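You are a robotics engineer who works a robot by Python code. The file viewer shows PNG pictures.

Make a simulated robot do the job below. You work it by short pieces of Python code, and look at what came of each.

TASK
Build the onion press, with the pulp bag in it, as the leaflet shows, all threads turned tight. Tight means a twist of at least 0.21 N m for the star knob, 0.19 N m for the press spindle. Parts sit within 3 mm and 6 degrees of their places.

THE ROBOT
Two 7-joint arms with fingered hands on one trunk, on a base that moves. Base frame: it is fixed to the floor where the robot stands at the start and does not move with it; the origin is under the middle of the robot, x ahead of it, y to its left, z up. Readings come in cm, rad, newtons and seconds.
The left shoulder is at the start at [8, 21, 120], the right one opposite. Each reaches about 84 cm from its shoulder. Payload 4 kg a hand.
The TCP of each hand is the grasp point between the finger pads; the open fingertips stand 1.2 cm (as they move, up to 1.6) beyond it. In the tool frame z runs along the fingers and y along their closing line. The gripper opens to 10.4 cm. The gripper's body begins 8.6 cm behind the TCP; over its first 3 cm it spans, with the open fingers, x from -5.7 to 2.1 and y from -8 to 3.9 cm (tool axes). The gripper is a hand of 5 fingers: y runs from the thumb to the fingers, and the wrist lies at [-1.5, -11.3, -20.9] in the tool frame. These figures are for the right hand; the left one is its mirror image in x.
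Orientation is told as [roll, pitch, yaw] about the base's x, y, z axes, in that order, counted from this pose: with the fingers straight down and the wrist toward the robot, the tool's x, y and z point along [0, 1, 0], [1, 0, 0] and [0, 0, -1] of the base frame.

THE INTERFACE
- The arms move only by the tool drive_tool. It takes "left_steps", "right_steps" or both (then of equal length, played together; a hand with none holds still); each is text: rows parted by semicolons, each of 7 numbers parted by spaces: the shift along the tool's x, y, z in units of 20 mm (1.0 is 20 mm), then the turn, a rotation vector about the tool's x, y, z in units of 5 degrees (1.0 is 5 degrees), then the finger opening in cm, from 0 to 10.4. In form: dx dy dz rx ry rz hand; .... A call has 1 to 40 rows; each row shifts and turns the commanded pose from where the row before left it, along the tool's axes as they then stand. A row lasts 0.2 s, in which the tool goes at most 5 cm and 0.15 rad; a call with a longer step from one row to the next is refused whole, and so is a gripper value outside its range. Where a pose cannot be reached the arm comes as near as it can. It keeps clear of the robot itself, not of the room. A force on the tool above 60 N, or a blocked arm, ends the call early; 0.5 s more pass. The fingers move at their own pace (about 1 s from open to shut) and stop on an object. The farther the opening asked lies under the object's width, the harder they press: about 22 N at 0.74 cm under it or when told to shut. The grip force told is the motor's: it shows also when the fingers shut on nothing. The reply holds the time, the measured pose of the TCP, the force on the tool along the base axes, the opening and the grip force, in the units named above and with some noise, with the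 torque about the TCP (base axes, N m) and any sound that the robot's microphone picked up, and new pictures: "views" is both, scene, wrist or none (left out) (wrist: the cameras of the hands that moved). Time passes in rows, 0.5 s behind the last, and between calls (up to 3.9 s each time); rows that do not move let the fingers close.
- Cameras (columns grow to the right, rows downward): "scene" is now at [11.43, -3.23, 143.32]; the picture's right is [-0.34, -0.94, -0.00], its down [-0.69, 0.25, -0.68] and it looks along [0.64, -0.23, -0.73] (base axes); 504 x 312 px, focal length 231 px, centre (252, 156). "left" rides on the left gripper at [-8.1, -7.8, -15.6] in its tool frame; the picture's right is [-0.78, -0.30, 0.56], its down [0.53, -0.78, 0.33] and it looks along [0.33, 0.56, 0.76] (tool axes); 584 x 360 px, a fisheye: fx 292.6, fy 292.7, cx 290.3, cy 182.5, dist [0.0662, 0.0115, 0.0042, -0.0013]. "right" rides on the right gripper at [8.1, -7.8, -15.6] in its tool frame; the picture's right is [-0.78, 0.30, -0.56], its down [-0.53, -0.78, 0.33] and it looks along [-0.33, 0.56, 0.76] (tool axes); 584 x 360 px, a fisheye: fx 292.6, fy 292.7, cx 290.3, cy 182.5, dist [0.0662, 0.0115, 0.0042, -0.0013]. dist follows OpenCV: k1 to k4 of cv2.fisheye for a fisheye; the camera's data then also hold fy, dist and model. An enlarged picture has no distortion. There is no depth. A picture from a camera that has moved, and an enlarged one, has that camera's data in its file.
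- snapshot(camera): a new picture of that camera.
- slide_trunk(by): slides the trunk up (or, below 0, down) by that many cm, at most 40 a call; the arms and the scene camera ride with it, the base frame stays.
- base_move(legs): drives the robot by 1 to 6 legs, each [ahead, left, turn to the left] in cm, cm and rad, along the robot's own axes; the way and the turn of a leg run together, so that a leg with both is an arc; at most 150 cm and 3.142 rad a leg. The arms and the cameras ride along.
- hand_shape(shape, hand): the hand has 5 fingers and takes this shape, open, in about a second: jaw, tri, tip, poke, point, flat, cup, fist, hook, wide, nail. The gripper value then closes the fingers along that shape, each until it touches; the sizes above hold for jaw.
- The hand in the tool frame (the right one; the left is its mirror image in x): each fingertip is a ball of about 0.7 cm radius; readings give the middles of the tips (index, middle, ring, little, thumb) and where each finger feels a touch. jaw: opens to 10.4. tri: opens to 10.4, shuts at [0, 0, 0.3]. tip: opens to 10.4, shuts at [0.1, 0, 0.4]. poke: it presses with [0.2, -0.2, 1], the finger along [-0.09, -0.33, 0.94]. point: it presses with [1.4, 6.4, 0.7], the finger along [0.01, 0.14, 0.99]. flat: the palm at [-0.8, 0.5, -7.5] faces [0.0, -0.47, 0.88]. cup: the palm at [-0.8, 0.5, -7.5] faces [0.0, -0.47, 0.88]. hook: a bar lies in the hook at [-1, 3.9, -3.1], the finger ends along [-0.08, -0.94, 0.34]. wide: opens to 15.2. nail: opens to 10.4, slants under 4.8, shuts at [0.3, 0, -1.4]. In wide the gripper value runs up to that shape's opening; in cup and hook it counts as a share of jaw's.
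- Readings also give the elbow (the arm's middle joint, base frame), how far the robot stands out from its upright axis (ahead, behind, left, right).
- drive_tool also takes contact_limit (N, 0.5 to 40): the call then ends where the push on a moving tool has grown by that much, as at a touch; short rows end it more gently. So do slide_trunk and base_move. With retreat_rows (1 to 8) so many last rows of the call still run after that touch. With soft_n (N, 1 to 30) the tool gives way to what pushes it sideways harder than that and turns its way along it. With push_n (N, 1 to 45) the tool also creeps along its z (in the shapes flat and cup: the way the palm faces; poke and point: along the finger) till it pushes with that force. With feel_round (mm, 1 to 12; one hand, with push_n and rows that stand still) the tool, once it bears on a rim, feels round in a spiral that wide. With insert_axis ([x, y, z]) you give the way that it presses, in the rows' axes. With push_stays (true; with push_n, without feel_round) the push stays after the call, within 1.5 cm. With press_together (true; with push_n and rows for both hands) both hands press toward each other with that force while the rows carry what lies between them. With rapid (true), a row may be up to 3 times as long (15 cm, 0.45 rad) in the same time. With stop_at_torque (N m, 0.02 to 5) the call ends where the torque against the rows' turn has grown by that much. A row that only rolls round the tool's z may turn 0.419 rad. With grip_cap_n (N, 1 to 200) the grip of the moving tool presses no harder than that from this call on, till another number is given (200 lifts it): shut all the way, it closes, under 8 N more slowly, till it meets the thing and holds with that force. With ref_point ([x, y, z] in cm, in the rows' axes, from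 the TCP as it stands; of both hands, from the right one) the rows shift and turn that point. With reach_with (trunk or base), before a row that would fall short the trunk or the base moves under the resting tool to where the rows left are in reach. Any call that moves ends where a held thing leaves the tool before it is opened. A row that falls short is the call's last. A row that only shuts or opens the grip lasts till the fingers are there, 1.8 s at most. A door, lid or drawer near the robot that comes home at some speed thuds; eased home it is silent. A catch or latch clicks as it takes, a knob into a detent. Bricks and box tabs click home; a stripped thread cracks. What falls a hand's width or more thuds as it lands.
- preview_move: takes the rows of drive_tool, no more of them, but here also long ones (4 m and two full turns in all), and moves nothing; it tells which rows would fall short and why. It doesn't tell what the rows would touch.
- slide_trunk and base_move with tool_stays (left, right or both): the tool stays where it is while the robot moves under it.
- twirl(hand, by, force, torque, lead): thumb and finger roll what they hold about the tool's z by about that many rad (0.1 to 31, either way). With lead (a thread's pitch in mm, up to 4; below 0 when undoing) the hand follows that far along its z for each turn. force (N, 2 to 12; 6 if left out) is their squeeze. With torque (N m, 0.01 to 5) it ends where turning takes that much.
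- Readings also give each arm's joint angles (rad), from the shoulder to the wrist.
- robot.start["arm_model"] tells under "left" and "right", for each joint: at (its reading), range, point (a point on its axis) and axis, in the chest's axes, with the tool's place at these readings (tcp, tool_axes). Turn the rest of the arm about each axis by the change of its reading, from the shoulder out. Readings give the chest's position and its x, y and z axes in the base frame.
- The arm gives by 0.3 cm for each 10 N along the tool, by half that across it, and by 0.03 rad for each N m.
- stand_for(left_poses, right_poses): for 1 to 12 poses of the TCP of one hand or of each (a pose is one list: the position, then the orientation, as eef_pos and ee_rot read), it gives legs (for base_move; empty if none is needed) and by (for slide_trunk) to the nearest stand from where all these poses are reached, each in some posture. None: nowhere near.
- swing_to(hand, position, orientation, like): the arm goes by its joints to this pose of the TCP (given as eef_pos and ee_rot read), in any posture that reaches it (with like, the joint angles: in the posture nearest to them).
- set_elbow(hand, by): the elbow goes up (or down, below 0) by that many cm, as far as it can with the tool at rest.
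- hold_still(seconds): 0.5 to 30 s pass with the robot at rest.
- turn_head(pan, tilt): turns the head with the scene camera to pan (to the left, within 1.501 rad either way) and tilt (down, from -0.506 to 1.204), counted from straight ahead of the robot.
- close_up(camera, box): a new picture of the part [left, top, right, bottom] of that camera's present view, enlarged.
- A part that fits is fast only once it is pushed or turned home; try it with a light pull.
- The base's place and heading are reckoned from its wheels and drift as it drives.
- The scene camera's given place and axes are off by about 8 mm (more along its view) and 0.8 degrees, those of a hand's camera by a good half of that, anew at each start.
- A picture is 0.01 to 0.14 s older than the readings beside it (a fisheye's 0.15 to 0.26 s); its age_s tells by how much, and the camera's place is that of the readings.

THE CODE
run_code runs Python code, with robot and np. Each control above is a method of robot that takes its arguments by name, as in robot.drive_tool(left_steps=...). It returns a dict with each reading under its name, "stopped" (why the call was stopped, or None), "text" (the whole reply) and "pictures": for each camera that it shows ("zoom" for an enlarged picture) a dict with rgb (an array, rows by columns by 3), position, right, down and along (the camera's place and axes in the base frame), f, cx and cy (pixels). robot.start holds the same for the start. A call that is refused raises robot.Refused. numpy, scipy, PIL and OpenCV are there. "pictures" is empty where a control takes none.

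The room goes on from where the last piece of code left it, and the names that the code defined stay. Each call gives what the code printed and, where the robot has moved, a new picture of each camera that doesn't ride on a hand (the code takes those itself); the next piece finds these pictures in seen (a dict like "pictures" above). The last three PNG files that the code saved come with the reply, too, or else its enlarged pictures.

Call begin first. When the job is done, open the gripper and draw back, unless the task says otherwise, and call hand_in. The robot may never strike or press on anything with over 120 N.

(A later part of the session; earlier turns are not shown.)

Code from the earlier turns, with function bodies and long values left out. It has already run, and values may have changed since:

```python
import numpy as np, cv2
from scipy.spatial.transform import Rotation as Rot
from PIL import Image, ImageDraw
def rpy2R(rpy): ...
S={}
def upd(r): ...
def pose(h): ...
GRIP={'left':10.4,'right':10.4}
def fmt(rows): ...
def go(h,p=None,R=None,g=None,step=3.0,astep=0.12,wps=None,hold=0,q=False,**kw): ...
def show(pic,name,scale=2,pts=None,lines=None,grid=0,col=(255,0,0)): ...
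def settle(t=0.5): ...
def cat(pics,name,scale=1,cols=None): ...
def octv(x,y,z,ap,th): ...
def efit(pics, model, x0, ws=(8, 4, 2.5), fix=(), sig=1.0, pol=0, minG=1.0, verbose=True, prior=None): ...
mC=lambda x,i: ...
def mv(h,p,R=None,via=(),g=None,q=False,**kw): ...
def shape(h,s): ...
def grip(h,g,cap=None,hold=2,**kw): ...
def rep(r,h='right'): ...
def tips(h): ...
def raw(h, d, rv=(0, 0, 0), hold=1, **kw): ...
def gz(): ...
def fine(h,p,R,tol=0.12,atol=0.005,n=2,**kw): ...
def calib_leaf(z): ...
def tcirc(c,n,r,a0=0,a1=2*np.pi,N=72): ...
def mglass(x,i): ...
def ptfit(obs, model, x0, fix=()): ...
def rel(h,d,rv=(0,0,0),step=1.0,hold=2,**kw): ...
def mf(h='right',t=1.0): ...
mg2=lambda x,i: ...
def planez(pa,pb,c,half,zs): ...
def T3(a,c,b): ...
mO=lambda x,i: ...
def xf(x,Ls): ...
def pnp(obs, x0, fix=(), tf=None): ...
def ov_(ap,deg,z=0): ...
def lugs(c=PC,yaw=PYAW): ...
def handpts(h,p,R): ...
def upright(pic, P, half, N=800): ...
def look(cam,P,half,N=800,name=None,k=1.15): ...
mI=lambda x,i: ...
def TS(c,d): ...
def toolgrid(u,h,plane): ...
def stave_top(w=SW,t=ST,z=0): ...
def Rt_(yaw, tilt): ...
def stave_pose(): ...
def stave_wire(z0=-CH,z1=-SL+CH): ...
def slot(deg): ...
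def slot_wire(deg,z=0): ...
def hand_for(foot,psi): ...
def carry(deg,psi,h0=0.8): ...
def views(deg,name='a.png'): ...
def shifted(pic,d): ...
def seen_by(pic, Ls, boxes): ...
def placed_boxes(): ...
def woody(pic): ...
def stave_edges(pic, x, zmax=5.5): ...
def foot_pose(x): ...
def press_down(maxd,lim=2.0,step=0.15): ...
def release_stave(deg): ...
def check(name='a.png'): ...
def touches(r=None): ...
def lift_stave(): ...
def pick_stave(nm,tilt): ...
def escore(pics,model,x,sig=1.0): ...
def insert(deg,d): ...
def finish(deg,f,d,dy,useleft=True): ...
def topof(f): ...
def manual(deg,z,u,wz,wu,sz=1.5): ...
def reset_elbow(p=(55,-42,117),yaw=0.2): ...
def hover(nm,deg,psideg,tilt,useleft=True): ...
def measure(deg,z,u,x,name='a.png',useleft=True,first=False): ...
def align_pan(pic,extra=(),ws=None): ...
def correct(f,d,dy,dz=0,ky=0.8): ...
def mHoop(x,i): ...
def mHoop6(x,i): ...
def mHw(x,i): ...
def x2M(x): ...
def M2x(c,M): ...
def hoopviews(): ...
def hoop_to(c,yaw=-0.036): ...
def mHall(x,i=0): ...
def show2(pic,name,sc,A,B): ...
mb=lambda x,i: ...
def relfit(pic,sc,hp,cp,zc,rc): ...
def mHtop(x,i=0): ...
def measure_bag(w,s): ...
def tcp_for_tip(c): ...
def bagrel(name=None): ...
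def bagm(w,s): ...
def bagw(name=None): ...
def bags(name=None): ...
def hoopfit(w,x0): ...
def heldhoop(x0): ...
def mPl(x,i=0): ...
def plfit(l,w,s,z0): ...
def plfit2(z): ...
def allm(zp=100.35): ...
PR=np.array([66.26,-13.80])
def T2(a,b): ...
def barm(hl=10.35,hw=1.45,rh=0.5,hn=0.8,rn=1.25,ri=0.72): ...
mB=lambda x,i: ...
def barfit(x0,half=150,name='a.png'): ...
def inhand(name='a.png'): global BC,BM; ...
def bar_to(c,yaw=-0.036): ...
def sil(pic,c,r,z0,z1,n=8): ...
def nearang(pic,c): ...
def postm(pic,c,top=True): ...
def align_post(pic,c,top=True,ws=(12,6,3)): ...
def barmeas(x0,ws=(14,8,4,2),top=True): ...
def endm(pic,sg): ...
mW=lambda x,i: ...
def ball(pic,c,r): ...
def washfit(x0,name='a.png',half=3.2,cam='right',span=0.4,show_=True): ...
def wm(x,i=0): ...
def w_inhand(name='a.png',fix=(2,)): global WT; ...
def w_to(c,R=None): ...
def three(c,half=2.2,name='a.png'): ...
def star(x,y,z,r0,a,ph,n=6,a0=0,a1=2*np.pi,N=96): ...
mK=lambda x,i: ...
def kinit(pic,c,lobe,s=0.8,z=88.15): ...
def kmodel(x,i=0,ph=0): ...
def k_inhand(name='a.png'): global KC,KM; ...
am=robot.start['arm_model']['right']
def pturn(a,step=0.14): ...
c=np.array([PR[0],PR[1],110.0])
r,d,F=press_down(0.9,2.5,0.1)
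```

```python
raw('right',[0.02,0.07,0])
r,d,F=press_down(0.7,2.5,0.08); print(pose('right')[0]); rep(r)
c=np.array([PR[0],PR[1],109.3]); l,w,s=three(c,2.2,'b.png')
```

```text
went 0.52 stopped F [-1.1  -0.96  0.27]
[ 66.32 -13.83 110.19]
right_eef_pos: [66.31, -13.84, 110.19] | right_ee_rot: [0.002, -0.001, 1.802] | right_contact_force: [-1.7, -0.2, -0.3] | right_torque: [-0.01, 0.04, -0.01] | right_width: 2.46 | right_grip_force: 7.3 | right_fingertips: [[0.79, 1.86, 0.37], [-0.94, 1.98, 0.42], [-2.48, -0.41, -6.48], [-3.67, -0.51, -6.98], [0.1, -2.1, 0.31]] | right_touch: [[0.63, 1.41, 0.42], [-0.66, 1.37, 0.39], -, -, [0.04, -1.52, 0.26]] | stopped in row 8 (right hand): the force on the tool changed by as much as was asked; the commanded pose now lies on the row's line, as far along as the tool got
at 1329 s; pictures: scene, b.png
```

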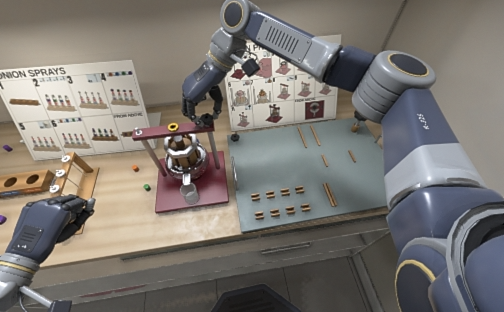

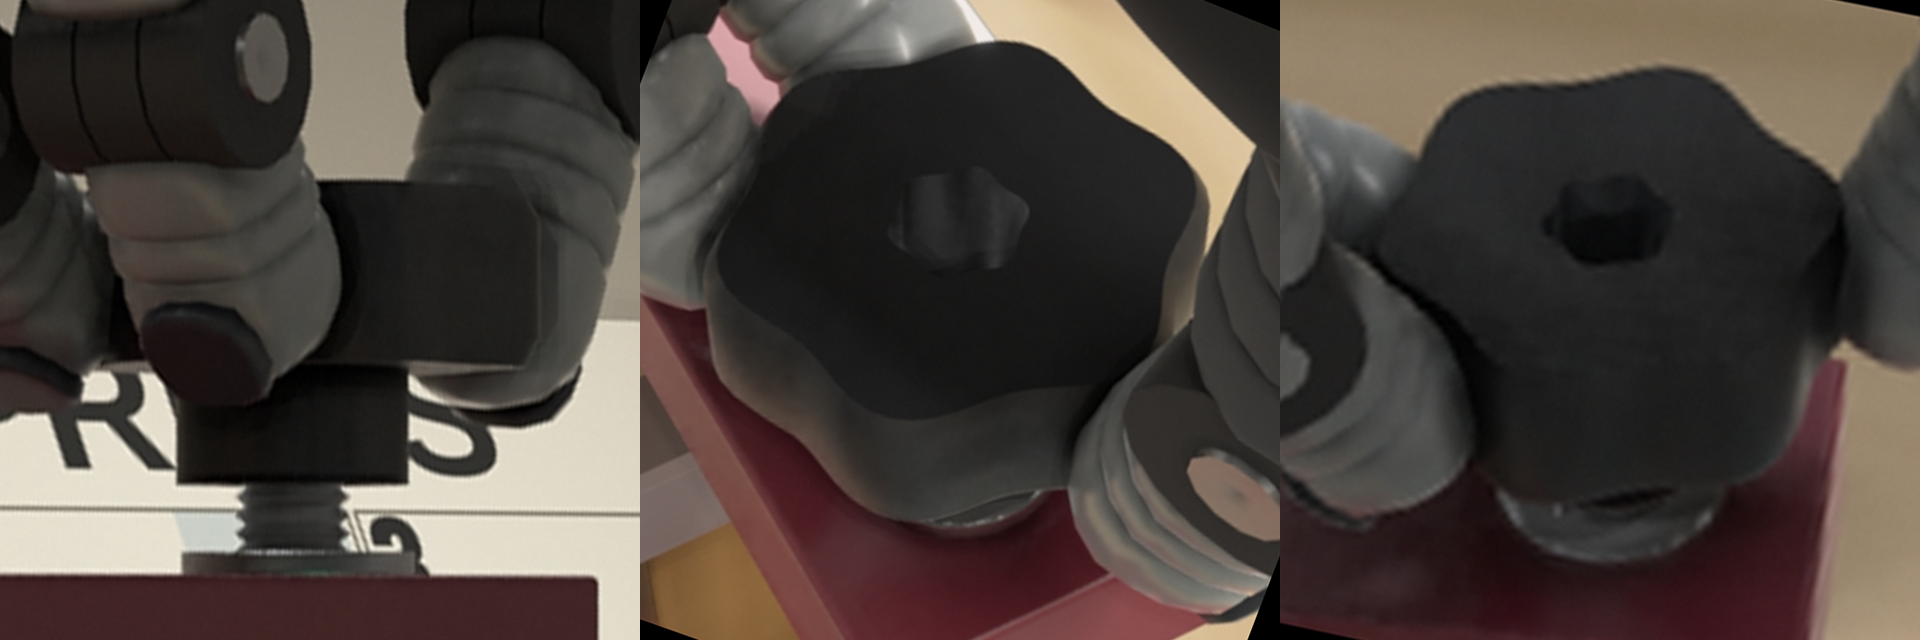

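```python
r,d,F=press_down(0.2,3.0,0.05); print(pose('right')[0])
def turn(a,axis_xy,dz=0.0,step=0.12,hold=2,**kw):
    # a>0: clockwise from above, about the vertical through axis_xy
    p,R=pose('right'); n=int(np.ceil(abs(a)/step)); c=np.array([axis_xy[0],axis_xy[1],p[2]])
    wps=[]
    for i in range(1,n+1):
        Rz=Rot.from_rotvec([0,0,-a*i/n]).as_matrix(); wps.append((c+Rz@(p-c)+[0,0,dz*i/n],Rz@R))
    return go('right',wps=wps,step=3,astep=0.149,hold=hold,q=True,**kw)
def tline(r):
    print('pos',r['right_eef_pos'],'rot',r['right_ee_rot'],'F',r.get('right_mean force',r['right_contact_force']),'T',r['right_torque'],'w',r['right_width'],'gf',r['right_grip_force'],'|',r['stopped'], [l for l in r['text'].split('\n') if 'sound' in l or 'heard' in l or 'micro' in l])
p,R=pose('right'); AX=(p+R@np.array([0.05,0.12,0]))[:2]; print(AX)
for k in range(3):
    r=turn(0.5,AX,dz=-0.01,stop_at_torque=0.12); tline(r)
    if r['stopped']: break
l,w,s=three(c,2.2,'b.png')
```

```text
went 0.01 stopped F [0.25 1.44 1.03]
[ 66.3  -13.87 110.18]
[ 66.224 -13.765]
pos [66.15, -13.79, 110.18] rot [0.002, 0.001, 1.297] F [-1.33, 2.02, -0.89] T [0.04, 0.0, 0.04] w 2.44 gf 6.8 | None []
pos [66.31, -13.73, 110.17] rot [0.004, 0.0, 0.798] F [-3.55, 0.94, -0.02] T [0.0, 0.02, 0.05] w 2.39 gf 7.2 | None []
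pos [66.31, -13.68, 110.15] rot [0.01, -0.008, 0.302] F [-3.19, 1.69, -0.67] T [0.01, 0.02, 0.01] w 2.43 gf 6.4 | None []
at 1335 s; pictures: scene, b.png
```

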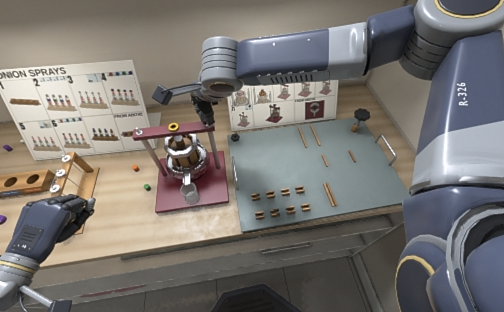

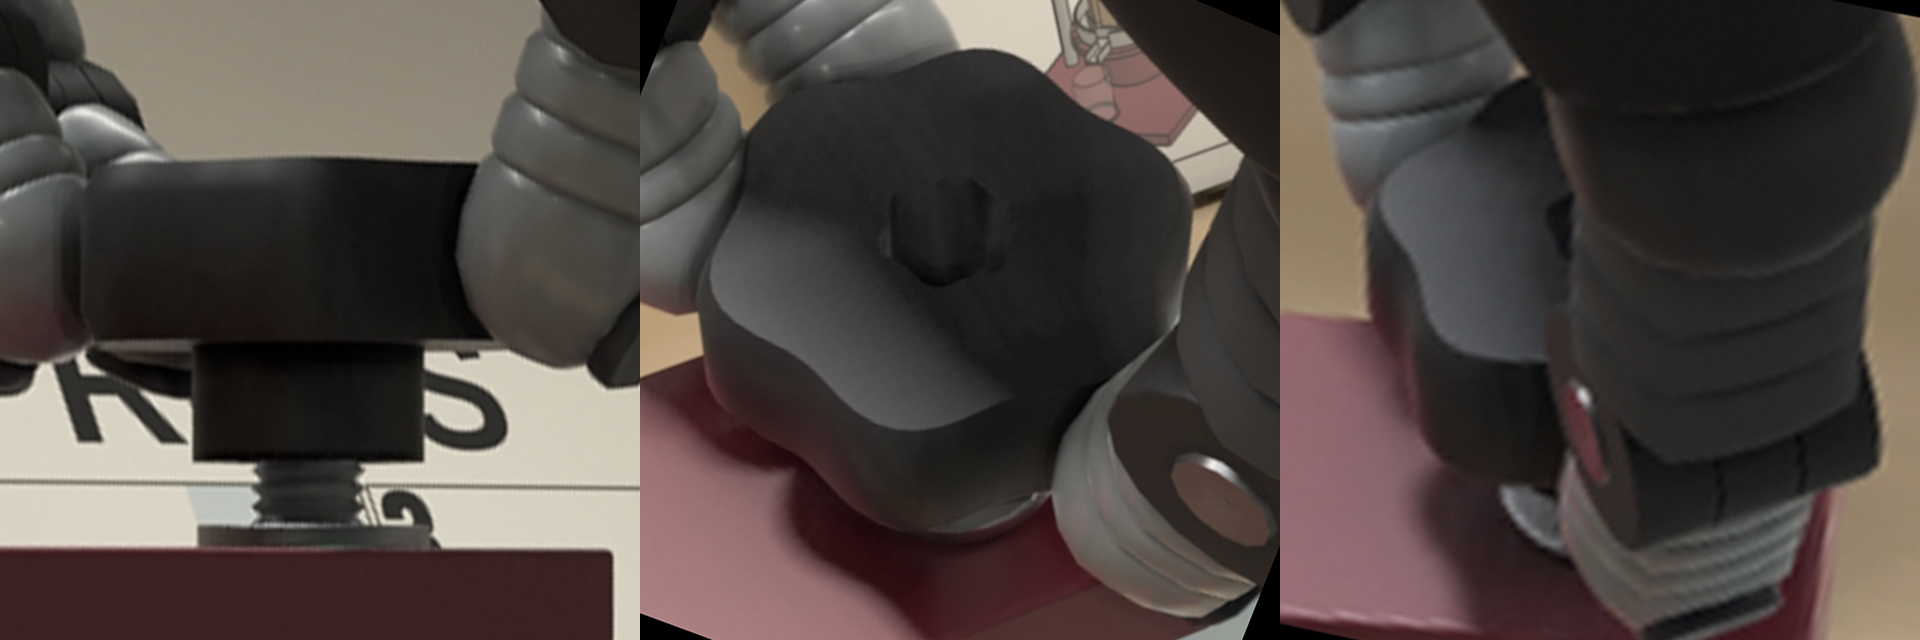

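```python
def ease(k=0.02,thr=1.5,kz=0.0):
    F=mf(t=0.5); d=np.array([F[0]*k,F[1]*k,F[2]*kz])
    if np.linalg.norm(F[:2])>thr or (kz and abs(F[2])>thr): raw('right',d,hold=0)
    return F,d
for k in range(3):
    F,d=ease(); AX=AX+d[:2]*(np.linalg.norm(F[:2])>1.5)
    r=turn(0.5,AX,dz=-0.01,stop_at_torque=0.12); tline(r)
    if r['stopped']: break
print(AX,S['right_elbow'],S['right_joint angles'])
l,w,s=three(c,2.2,'b.png')
```

```text
pos [66.12, -13.77, 110.1] rot [0.004, -0.003, -0.206] F [-0.56, 3.4, 1.14] T [0.0, 0.03, 0.04] w 2.29 gf 7.0 | None []
pos [66.2, -13.53, 110.16] rot [0.002, -0.005, -0.704] F [1.03, 4.18, -0.41] T [0.02, -0.06, 0.05] w 2.43 gf 6.7 | None []
pos [66.28, -13.65, 110.13] rot [-0.001, -0.008, -1.206] F [2.71, 2.14, 1.89] T [0.04, -0.01, 0.0] w 2.32 gf 7.3 | None []
[ 66.154 -13.56 ] [48.71, -30.92, 135.36] [-0.23, 1.742, -1.866, 0.923, 1.398, -1.883, 2.269]
at 1343 s; pictures: scene, b.png
```

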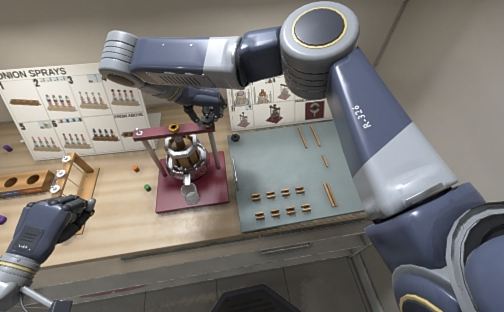

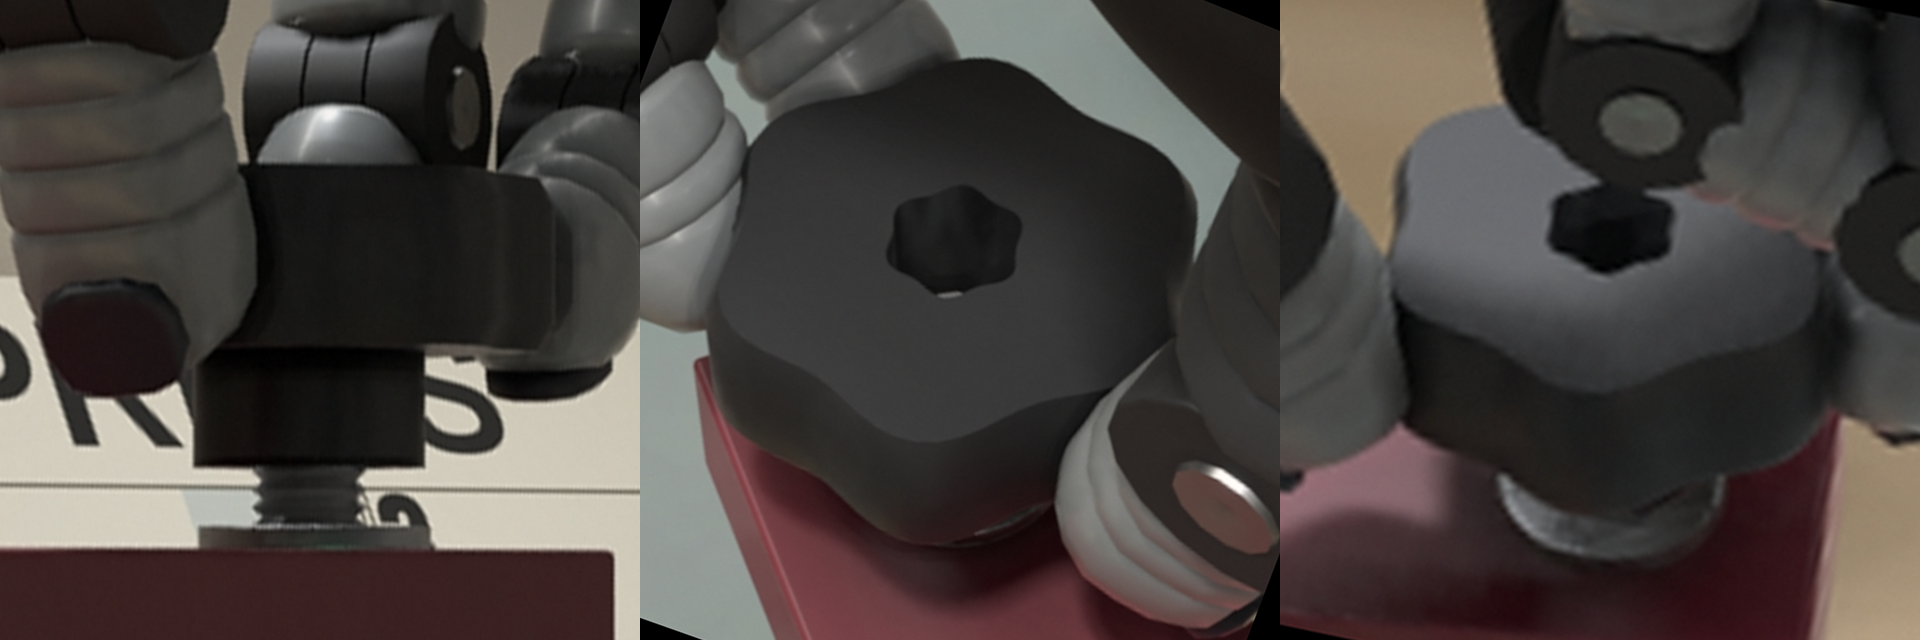

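```python
grip('right',4.8)
mv('right',[PR[0],PR[1]+0.05,110.1],0.6,step=0.5)
shape('right','tip'); grip('right',4.2,cap=200)
mv('right',[PR[0],PR[1]+0.05,110.0],0.6,step=0.5)
l,w,s=three(c,2.6,'a.png')
r=upd(robot.twirl(hand='right',by=2.0,force=4,torque=0.08,lead=1.25)); rep(r)
l,w,s=three(c,2.6,'b.png')
```

```text
right_eef_pos: [66.23, -13.7, 110.21] | right_ee_rot: [-0.003, -0.008, -1.206] | right_contact_force: [1.0, -0.4, 0.5] | right_mean force: [0.45, 0.51, 0.21] | right_torque: [0.06, 0.02, 0.03] | right_width: 4.73 | right_grip_force: 0.0 | right_fingertips: [[0.83, 3.04, 0.43], [-0.84, 3.13, 0.43], [-2.57, -0.72, -5.48], [-3.68, -0.77, -6.24], [-0.05, -3.15, 0.32]]
right at [66.21, -13.79, 110.01] [-0.001, -0.005, 0.601] err [-0.05 -0.04 -0.09] elbow [46.21, -48.9, 136.16] q [0.394, 1.775, -1.74, 1.543, 1.379, -0.866, 0.689] w 4.73 gf 0.0
right_eef_pos: [66.33, -13.92, 109.98] | right_ee_rot: [0.002, 0.0, 0.601] | right_contact_force: [0.5, 0.2, 0.5] | right_mean force: [0.06, 0.02, -0.14] | right_torque: [-0.01, 0.01, -0.01] | right_width: 4.15 | right_grip_force: 0.0 | right_fingertips: [[-0.02, 2.76, 0.38], [-0.97, -0.39, -4.75], [-2.57, -0.72, -5.48], [-3.62, -0.81, -6.17], [-0.03, -2.93, 0.32]]
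right at [66.25, -13.72, 109.97] [0.002, 0.0, 0.601] err [-0.01  0.03 -0.03] elbow [46.22, -48.72, 136.24] q [0.387, 1.772, -1.737, 1.531, 1.388, -0.871, 0.677] w 4.15 gf 0.0
right_eef_pos: [66.21, -13.75, 109.95] | right_ee_rot: [0.002, 0.0, 0.601] | right_contact_force: [-0.1, -0.3, -0.4] | right_mean force: [-0.44, -0.12, -0.02] | right_torque: [-0.02, -0.01, 0.0] | right_width: 3.39 | right_grip_force: 0.1 | right_fingertips: [[0.63, 2.53, 0.42], [-0.88, -0.34, -4.76], [-2.57, -0.72, -5.48], [-3.62, -0.81, -6.17], [-0.64, -2.59, 0.44]] | fingers rolled: 1.955 | strokes: 4
at 1366 s; pictures: scene, a.png, b.png
```

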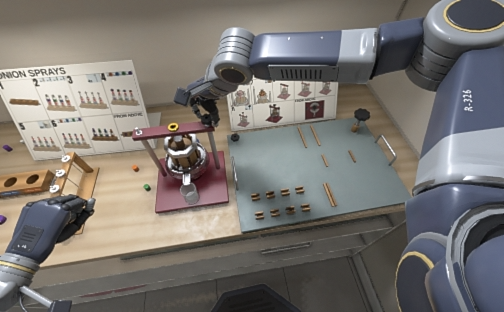

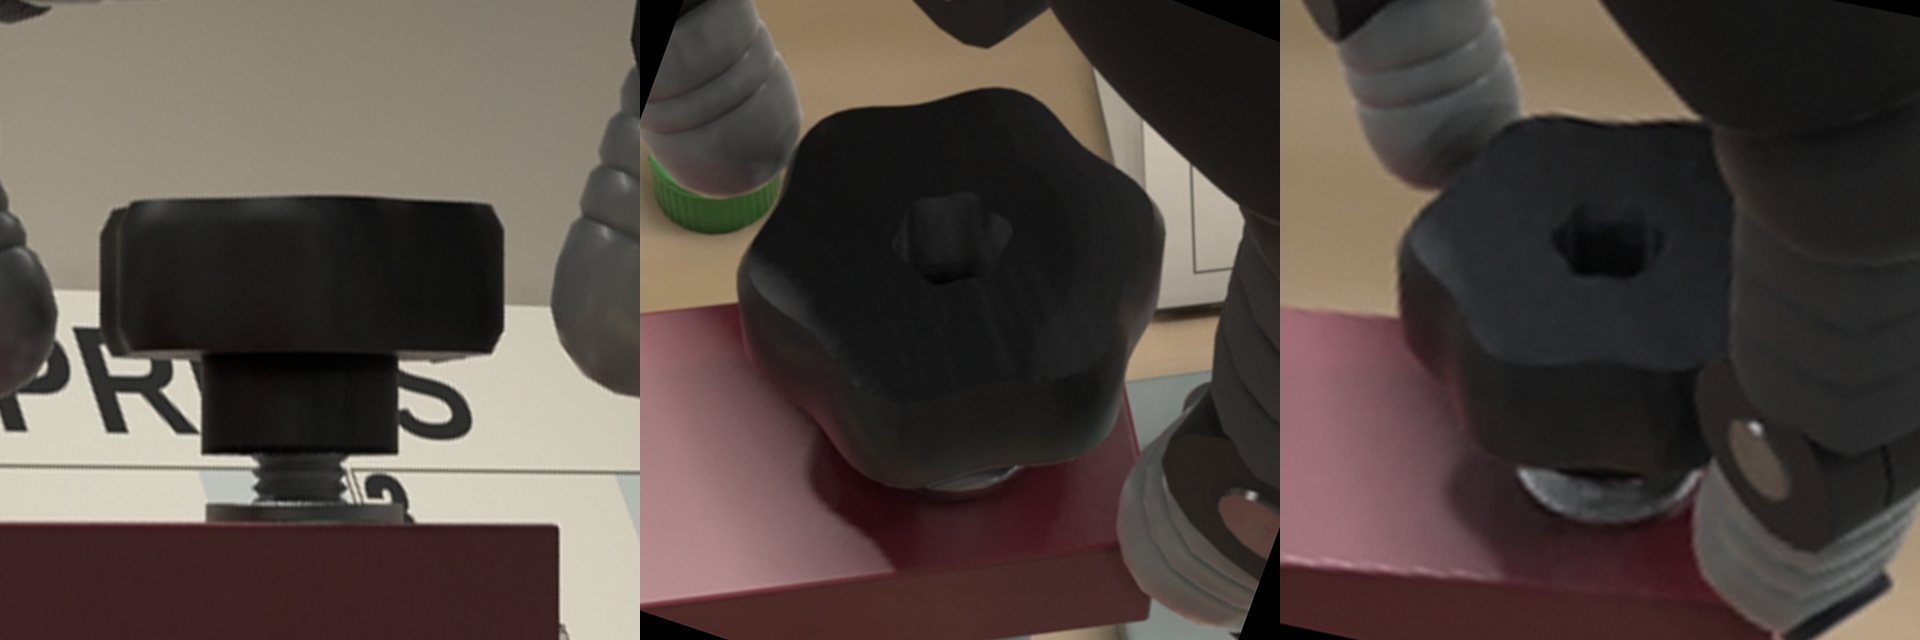

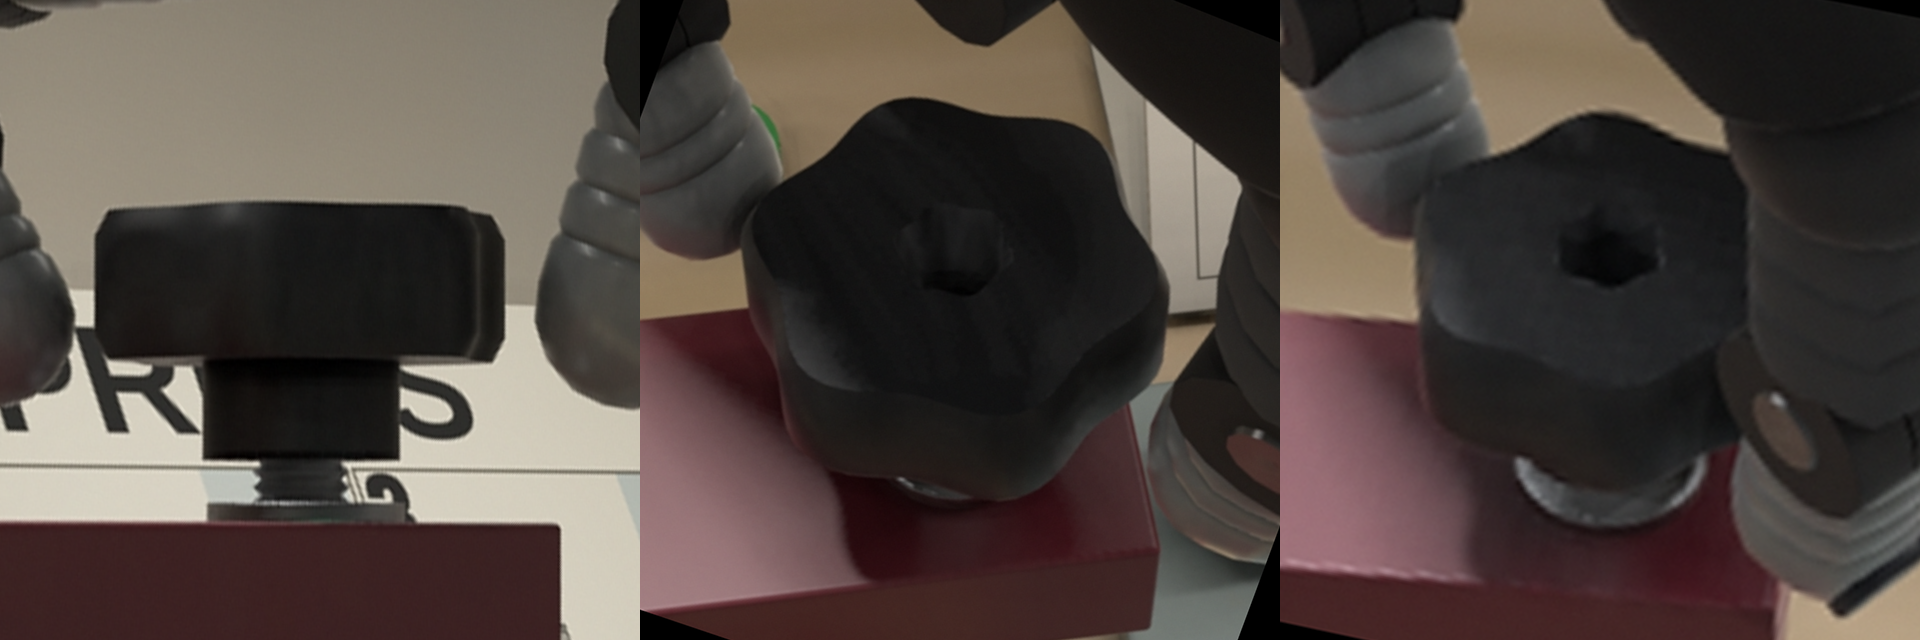

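```python
r=upd(robot.twirl(hand='right',by=12.0,force=4,torque=0.08,lead=1.25)); rep(r); GRIP['right']=r['right_width']
l,w,s=three(c,2.6,'b.png')
```

```text
right_eef_pos: [66.39, -13.66, 109.7] | right_ee_rot: [0.002, 0.0, 0.601] | right_contact_force: [0.4, -0.8, 0.1] | right_mean force: [-0.51, -0.59, 0.14] | right_torque: [-0.02, 0.02, -0.02] | right_width: 2.74 | right_grip_force: 0.0 | right_fingertips: [[0.91, 2.29, 0.32], [-0.89, -0.18, -4.73], [-2.6, -0.58, -5.58], [-3.68, -0.8, -6.2], [-0.91, -2.22, 0.39]] | fingers rolled: 12.008 | strokes: 20
at 1408 s; pictures: scene, b.png
```

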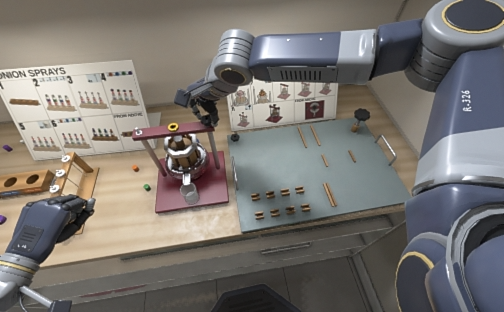

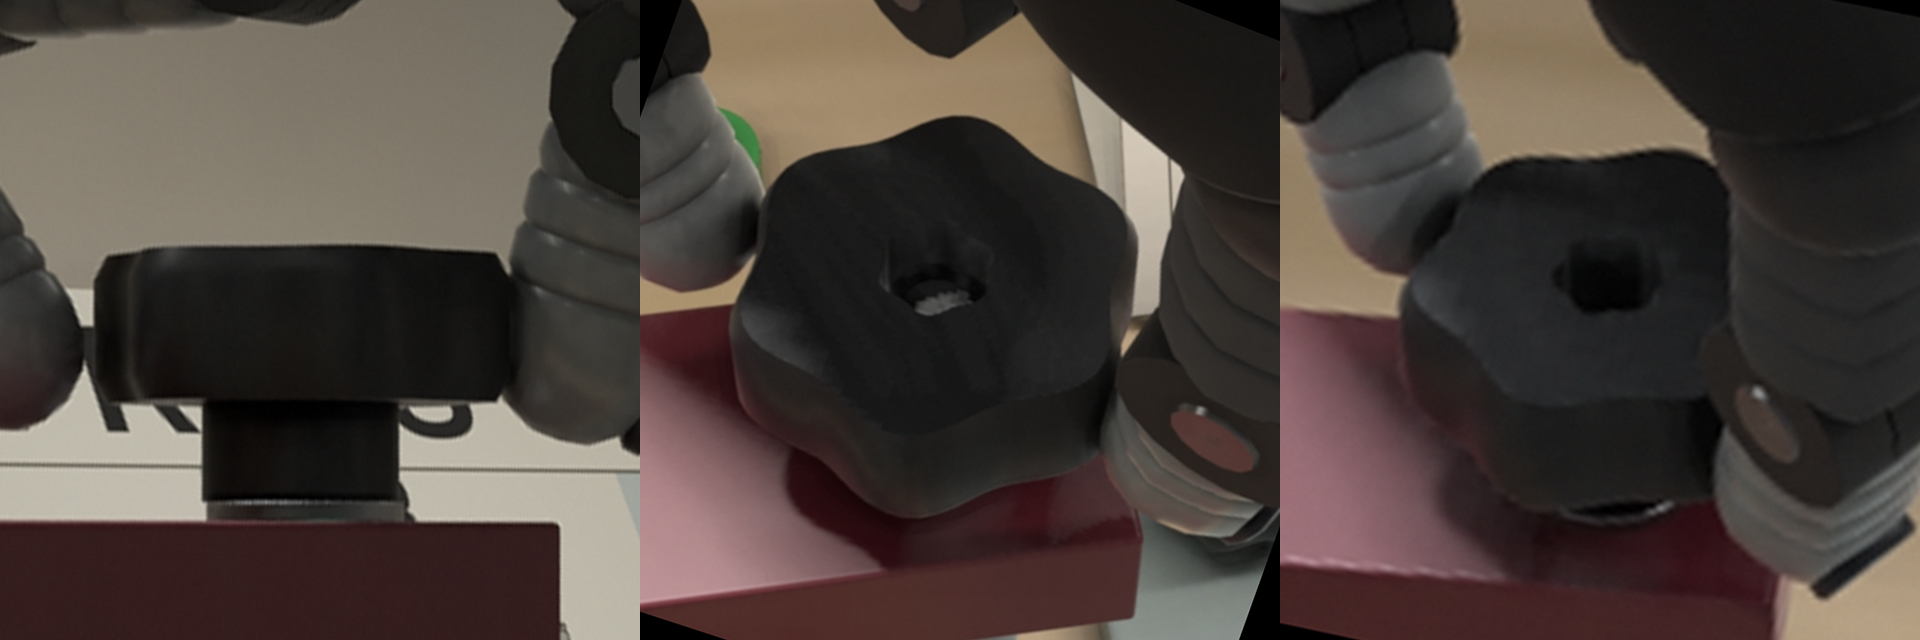

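```python
r=upd(robot.twirl(hand='right',by=3.0,force=5,torque=0.08,lead=1.25)); rep(r); GRIP['right']=r['right_width']
l,w,s=three(c,2.6,'b.png')
```

```text
right_eef_pos: [66.4, -13.65, 109.7] | right_ee_rot: [0.002, 0.0, 0.601] | right_contact_force: [0.6, 0.1, 0.6] | right_mean force: [0.63, 0.03, -0.14] | right_torque: [-0.01, 0.01, 0.0] | right_width: 3.71 | right_grip_force: 0.1 | right_fingertips: [[-0.06, 2.52, 0.37], [-0.71, -0.27, -4.61], [-2.48, -0.72, -5.4], [-3.67, -0.72, -6.14], [-0.02, -2.87, 0.29]] | fingers rolled: 1.815 | strokes: 3 | stopped: the twist at the wrist rose to the torque asked for
at 1417 s; pictures: scene, b.png
```

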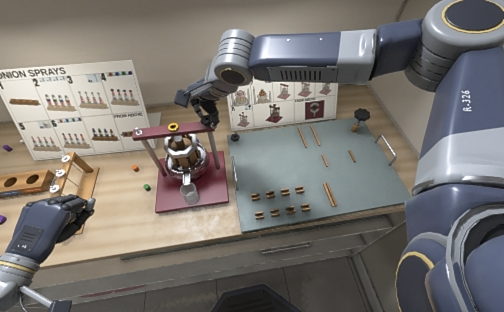

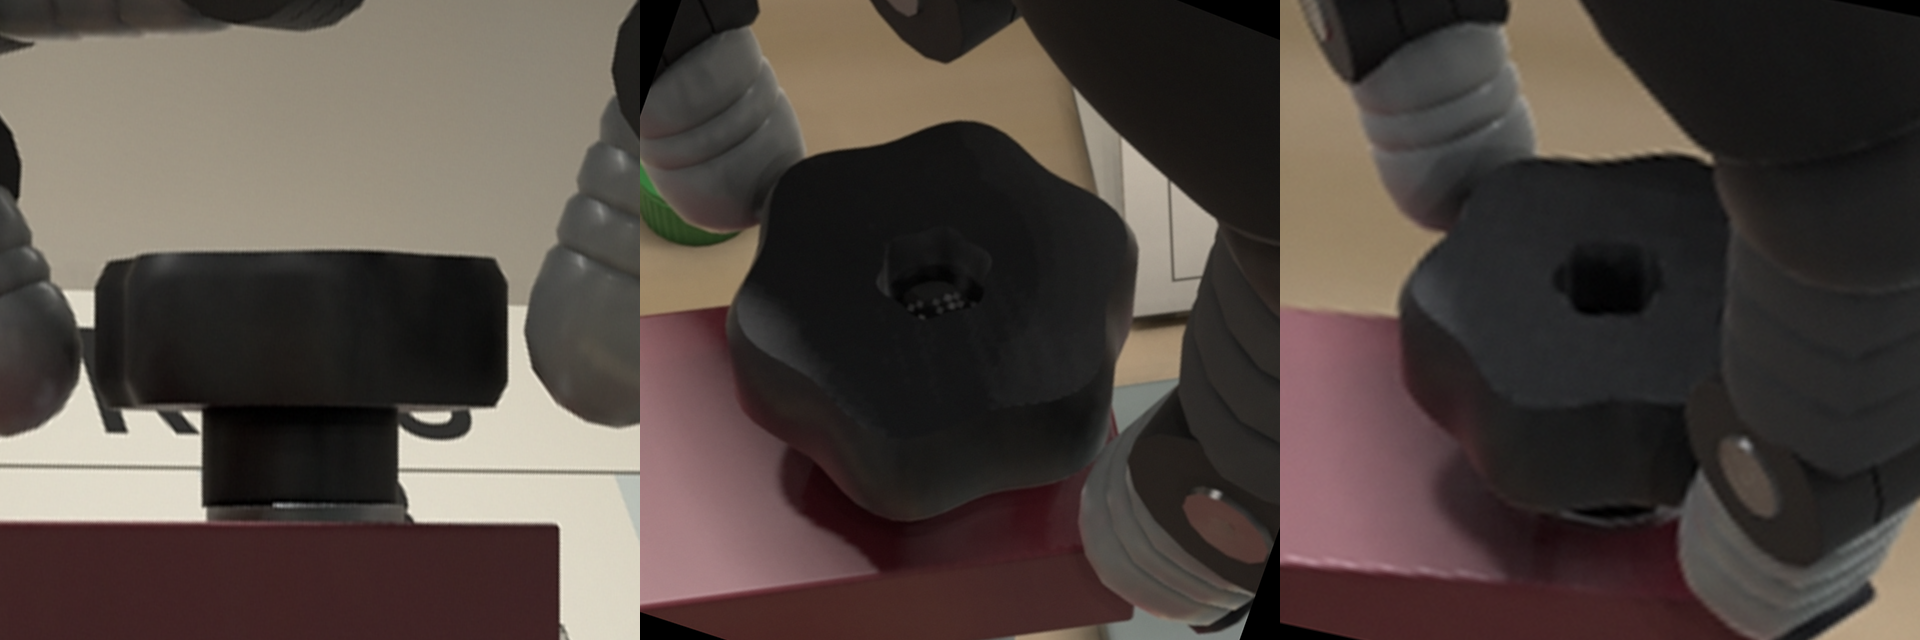

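```python
grip('right',5.0,cap=200)
mv('right',[66.3,-13.8,114],0.6,step=1.0)
mv('right',[72,-26,112],1.1,step=2.5)
shape('right','tri'); grip('right',5.0)
K=np.array([77.55,-21.34,88.1]); R=rpy2R([0,0,1.1]); pk=K-0.18*R[:,1]
mv('right',[pk[0],pk[1],93],1.1,via=[([75,-24,100],1.1)],step=2.5)
settle()
u=look('right',K,2.8); x=efit([u],mK,[K[0],K[1],88.1,1.5,0.105,0.58],ws=(20,12,6,3),fix=(2,3,4)); 
im=show(u,None,1,lines=mK(x,0)); s=look('scene',K,2.8); im2=show(s,None,1,lines=mK(x,0))
Image.fromarray(np.hstack([np.array(im),np.array(im2)])).save('a.png')
```

```text
right_eef_pos: [66.39, -13.65, 109.7] | right_ee_rot: [0.002, 0.0, 0.601] | right_contact_force: [1.2, -0.1, -0.4] | right_mean force: [-0.14, 0.05, -0.2] | right_torque: [0.01, 0.01, 0.01] | right_width: 4.81 | right_grip_force: 0.1 | right_fingertips: [[-0.06, 3.22, 0.47], [-0.82, -0.3, -4.7], [-2.49, -0.65, -5.5], [-3.62, -0.78, -6.07], [-0.05, -3.15, 0.31]]
right at [66.3, -13.81, 114.07] [0.002, 0.0, 0.601] err [ 0.   -0.01  0.07] elbow [45.56, -48.9, 137.73] q [0.4, 1.831, -1.663, 1.518, 1.473, -0.939, 0.625] w 4.81 gf 0.1
right at [71.94, -25.97, 112.04] [0.0, -0.003, 1.102] err [-0.06  0.03  0.04] elbow [43.62, -54.19, 129.8] q [0.59, 1.576, -1.457, 1.147, 1.883, -1.127, -0.613] w 4.81 gf 0.0
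right_eef_pos: [71.94, -25.97, 112.05] | right_ee_rot: [0.0, -0.003, 1.102] | right_contact_force: [-0.7, 1.4, 0.0] | right_mean force: [0.1, 0.1, 0.04] | right_torque: [0.0, 0.01, -0.04] | right_width: 4.94 | right_grip_force: 0.0 | right_fingertips: [[0.92, 3.2, 0.39], [-0.84, 3.22, 0.43], [-2.49, -0.65, -5.5], [-3.63, -0.82, -6.17], [-0.09, -3.36, 0.22]]
right at [77.5, -21.51, 93.06] [-0.001, -0.001, 1.096] err [ 0.032 -0.01   0.06 ] elbow [46.73, -44.76, 120.02] q [0.248, 1.25, -1.497, 0.606, 1.854, -0.904, -0.96] w 4.94 gf 0.1
fit [ 77.555 -21.461  88.1     1.5     0.105   0.582] n 131 med px 0.26 inl 0.96
at 1430 s; pictures: scene, a.png
```

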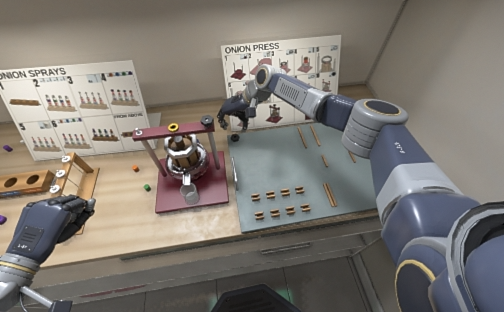

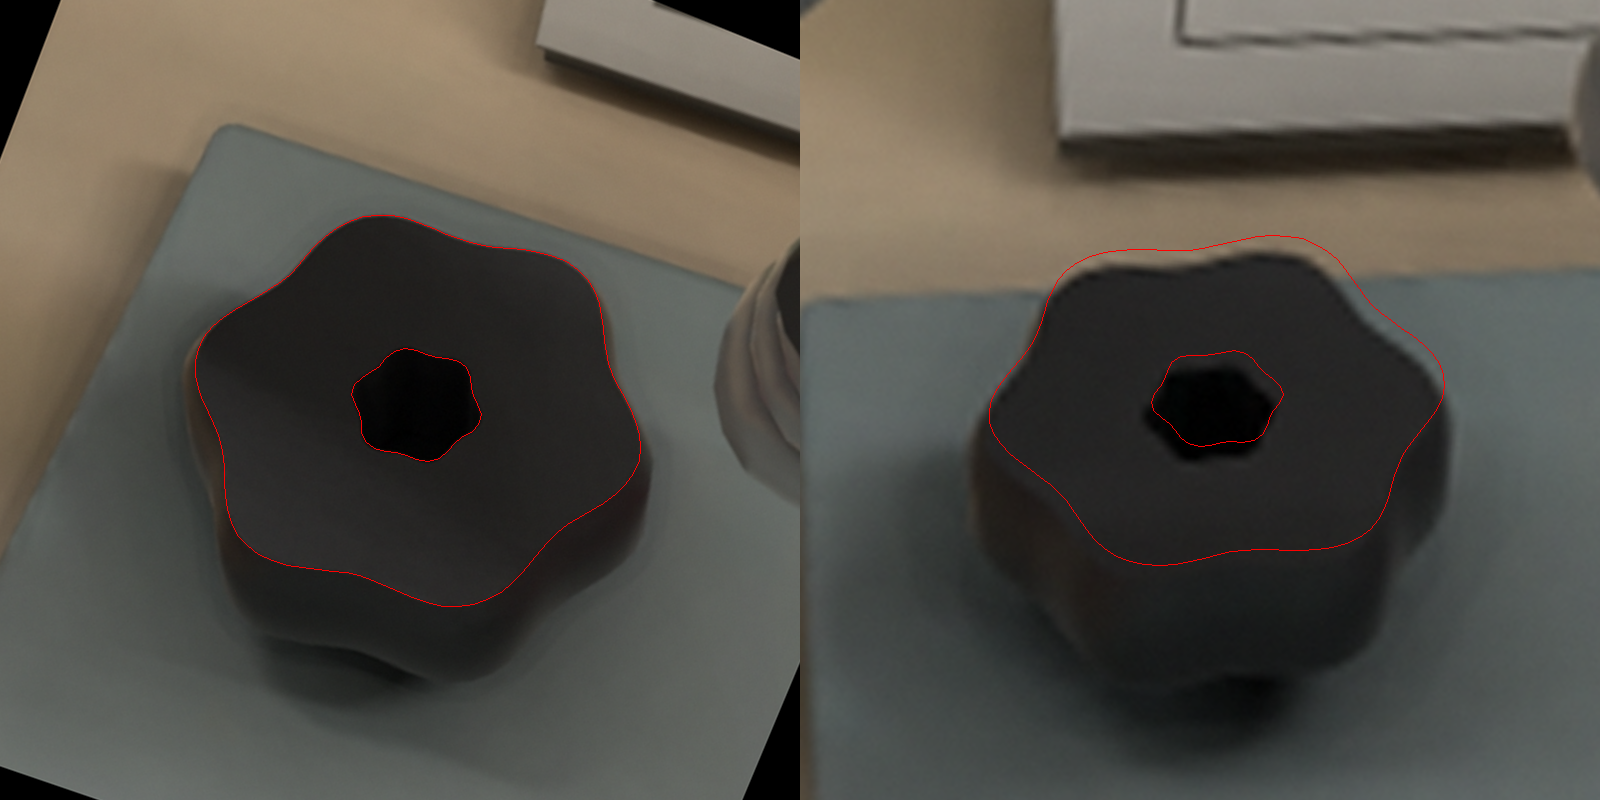

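```python
K=np.array([77.53,-21.42,88.1]); pk=K-0.15*R[:,1]
grip('right',4.4)
mv('right',[pk[0],pk[1],89.8],1.1,step=1.0,contact_limit=4)
mv('right',[pk[0],pk[1],87.87],1.1,step=0.5,contact_limit=3)
settle()
u=look('right',K,3.2); s=look('scene',K,3.2); cat([u,s],'a.png'); print(pose('right')[0],tips('right'))
```

```text
right_eef_pos: [77.51, -21.51, 93.08] | right_ee_rot: [-0.001, -0.001, 1.096] | right_contact_force: [0.4, 0.8, -0.2] | right_mean force: [-0.01, -0.03, 0.0] | right_torque: [0.01, -0.02, -0.01] | right_width: 4.26 | right_grip_force: 0.0 | right_fingertips: [[0.99, 2.91, 0.44], [-0.88, 2.88, 0.46], [-2.49, -0.65, -5.5], [-3.74, -0.81, -6.17], [0.02, -3.0, 0.28]]
right at [77.39, -21.49, 89.76] [0.002, 0.002, 1.096] err [-0.072  0.064 -0.04 ] elbow [46.79, -43.53, 118.46] q [0.206, 1.19, -1.463, 0.518, 1.855, -0.883, -1.042] w 4.3 gf 0.1
right at [77.46, -21.49, 87.84] [-0.004, -0.001, 1.098] err [-0.002  0.064 -0.03 ] elbow [46.46, -42.31, 117.52] q [0.175, 1.159, -1.433, 0.452, 1.862, -0.866, -1.105] w 4.3 gf 0.0
[ 77.49 -21.45  87.87] [[ 77.936 -18.409  87.429]
 [ 79.587 -19.287  87.416]
 [ 79.389 -23.157  93.379]
 [ 80.426 -23.869  94.054]
 [ 76.107 -24.112  87.587]]
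at 1436 s; pictures: scene, a.png
```

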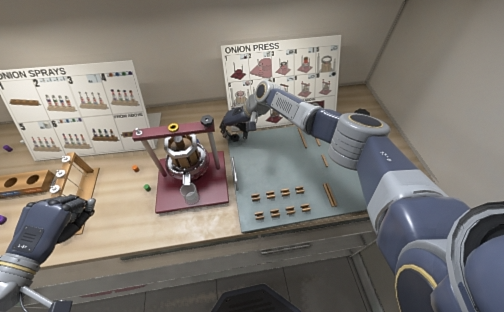

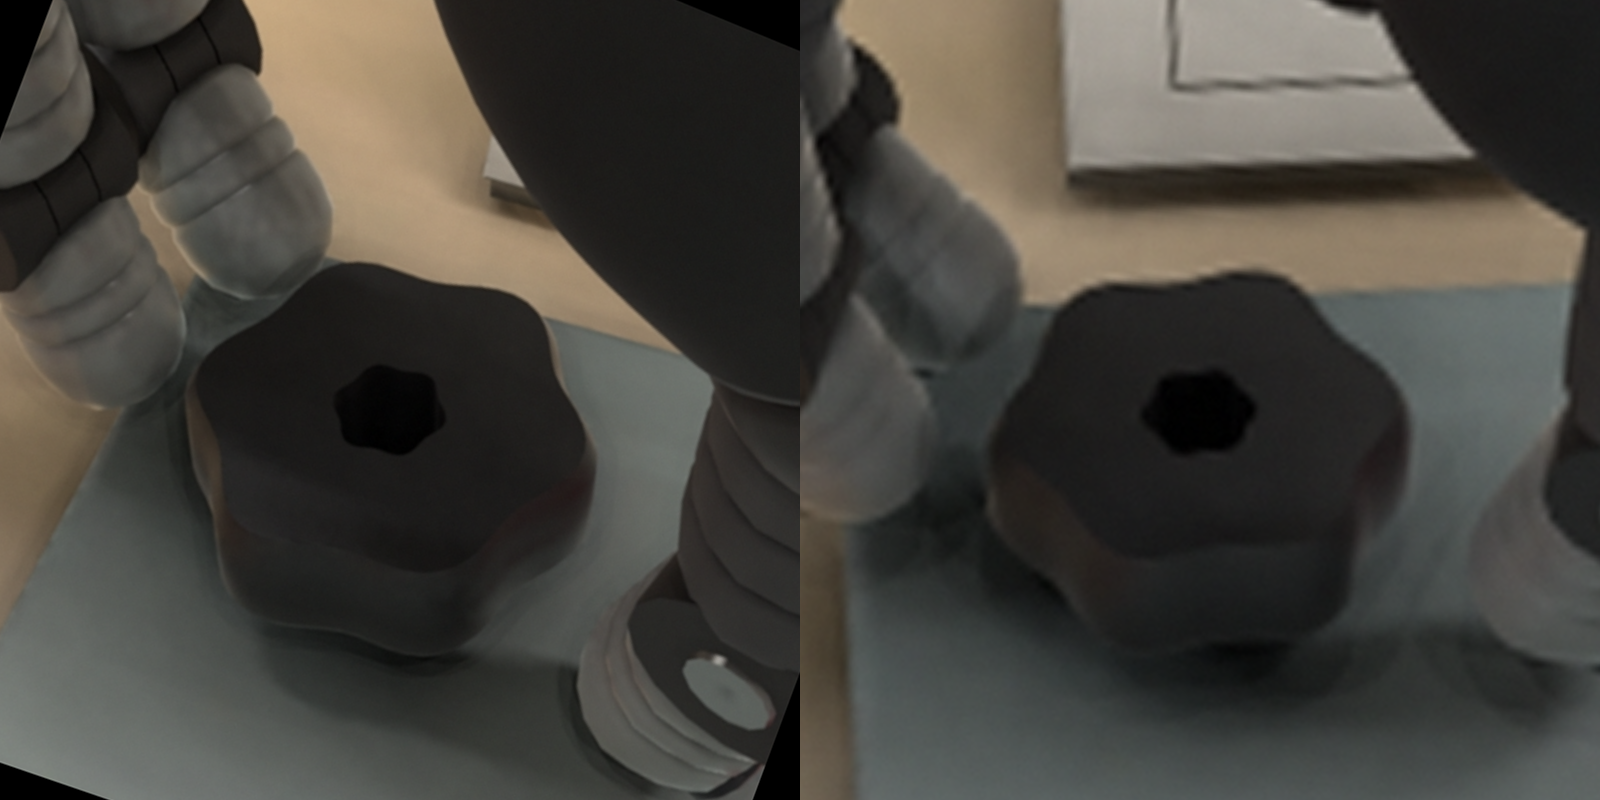

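```python
grip('right',3.6); grip('right',2.6,cap=3); grip('right',2.0,cap=7)
rel('right',[-0.3,-0.3,2.5],step=0.6); settle(); rep(S)
u=look('right',pose('right')[0],3.0); s=look('scene',pose('right')[0],3.2); cat([u,s],'a.png')
```

```text
right_eef_pos: [77.49, -21.44, 87.86] | right_ee_rot: [-0.004, -0.001, 1.098] | right_contact_force: [0.3, 0.1, 0.2] | right_mean force: [0.03, 0.17, -0.18] | right_torque: [0.01, 0.01, 0.0] | right_width: 3.51 | right_grip_force: 0.1 | right_fingertips: [[0.87, 2.52, 0.37], [-0.87, 2.47, 0.37], [-2.49, -0.65, -5.5], [-3.54, -0.82, -6.24], [-0.04, -2.64, 0.35]]
right_eef_pos: [77.42, -21.6, 88.05] | right_ee_rot: [-0.004, -0.001, 1.098] | right_contact_force: [-1.0, -0.5, 1.1] | right_mean force: [0.02, -0.09, 0.12] | right_torque: [0.02, 0.0, -0.01] | right_width: 2.5 | right_grip_force: 1.1 | right_fingertips: [[0.92, 2.0, 0.39], [-0.83, 2.1, 0.44], [-2.39, -0.64, -5.89], [-3.7, -0.78, -6.53], [0.04, -2.13, 0.29]] | right_touch: [[0.9, 1.37, 0.38], [-0.62, 1.55, 0.37], -, -, [0.01, -1.39, 0.3]]
right_eef_pos: [77.42, -21.61, 88.02] | right_ee_rot: [-0.004, -0.001, 1.098] | right_contact_force: [0.1, 0.2, 0.7] | right_mean force: [0.2, 0.0, 0.32] | right_torque: [0.04, 0.0, 0.03] | right_width: 2.51 | right_grip_force: 4.8 | right_fingertips: [[0.91, 1.9, 0.42], [-0.86, 2.0, 0.42], [-2.5, -0.58, -6.39], [-3.74, -0.55, -6.92], [-0.1, -1.96, 0.28]] | right_touch: [[0.95, 1.37, 0.38], [-0.53, 1.53, 0.38], -, -, [-0.02, -1.4, 0.33]]
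right_eef_pos: [77.3, -21.81, 90.33] | right_ee_rot: [-0.003, -0.001, 1.098] | right_contact_force: [-0.1, -0.5, 0.5] | right_mean force: [-0.71, 0.09, -0.36] | right_torque: [-0.01, -0.01, -0.05] | right_width: 2.54 | right_grip_force: 4.9 | right_fingertips: [[0.91, 1.9, 0.42], [-0.86, 2.0, 0.42], [-2.45, -0.46, -6.45], [-3.74, -0.55, -6.92], [-0.1, -1.96, 0.28]] | right_touch: [[0.74, 1.39, 0.36], [-0.62, 1.49, 0.43], -, -, [0.03, -1.38, 0.26]]
at 1442 s; pictures: scene, a.png
```

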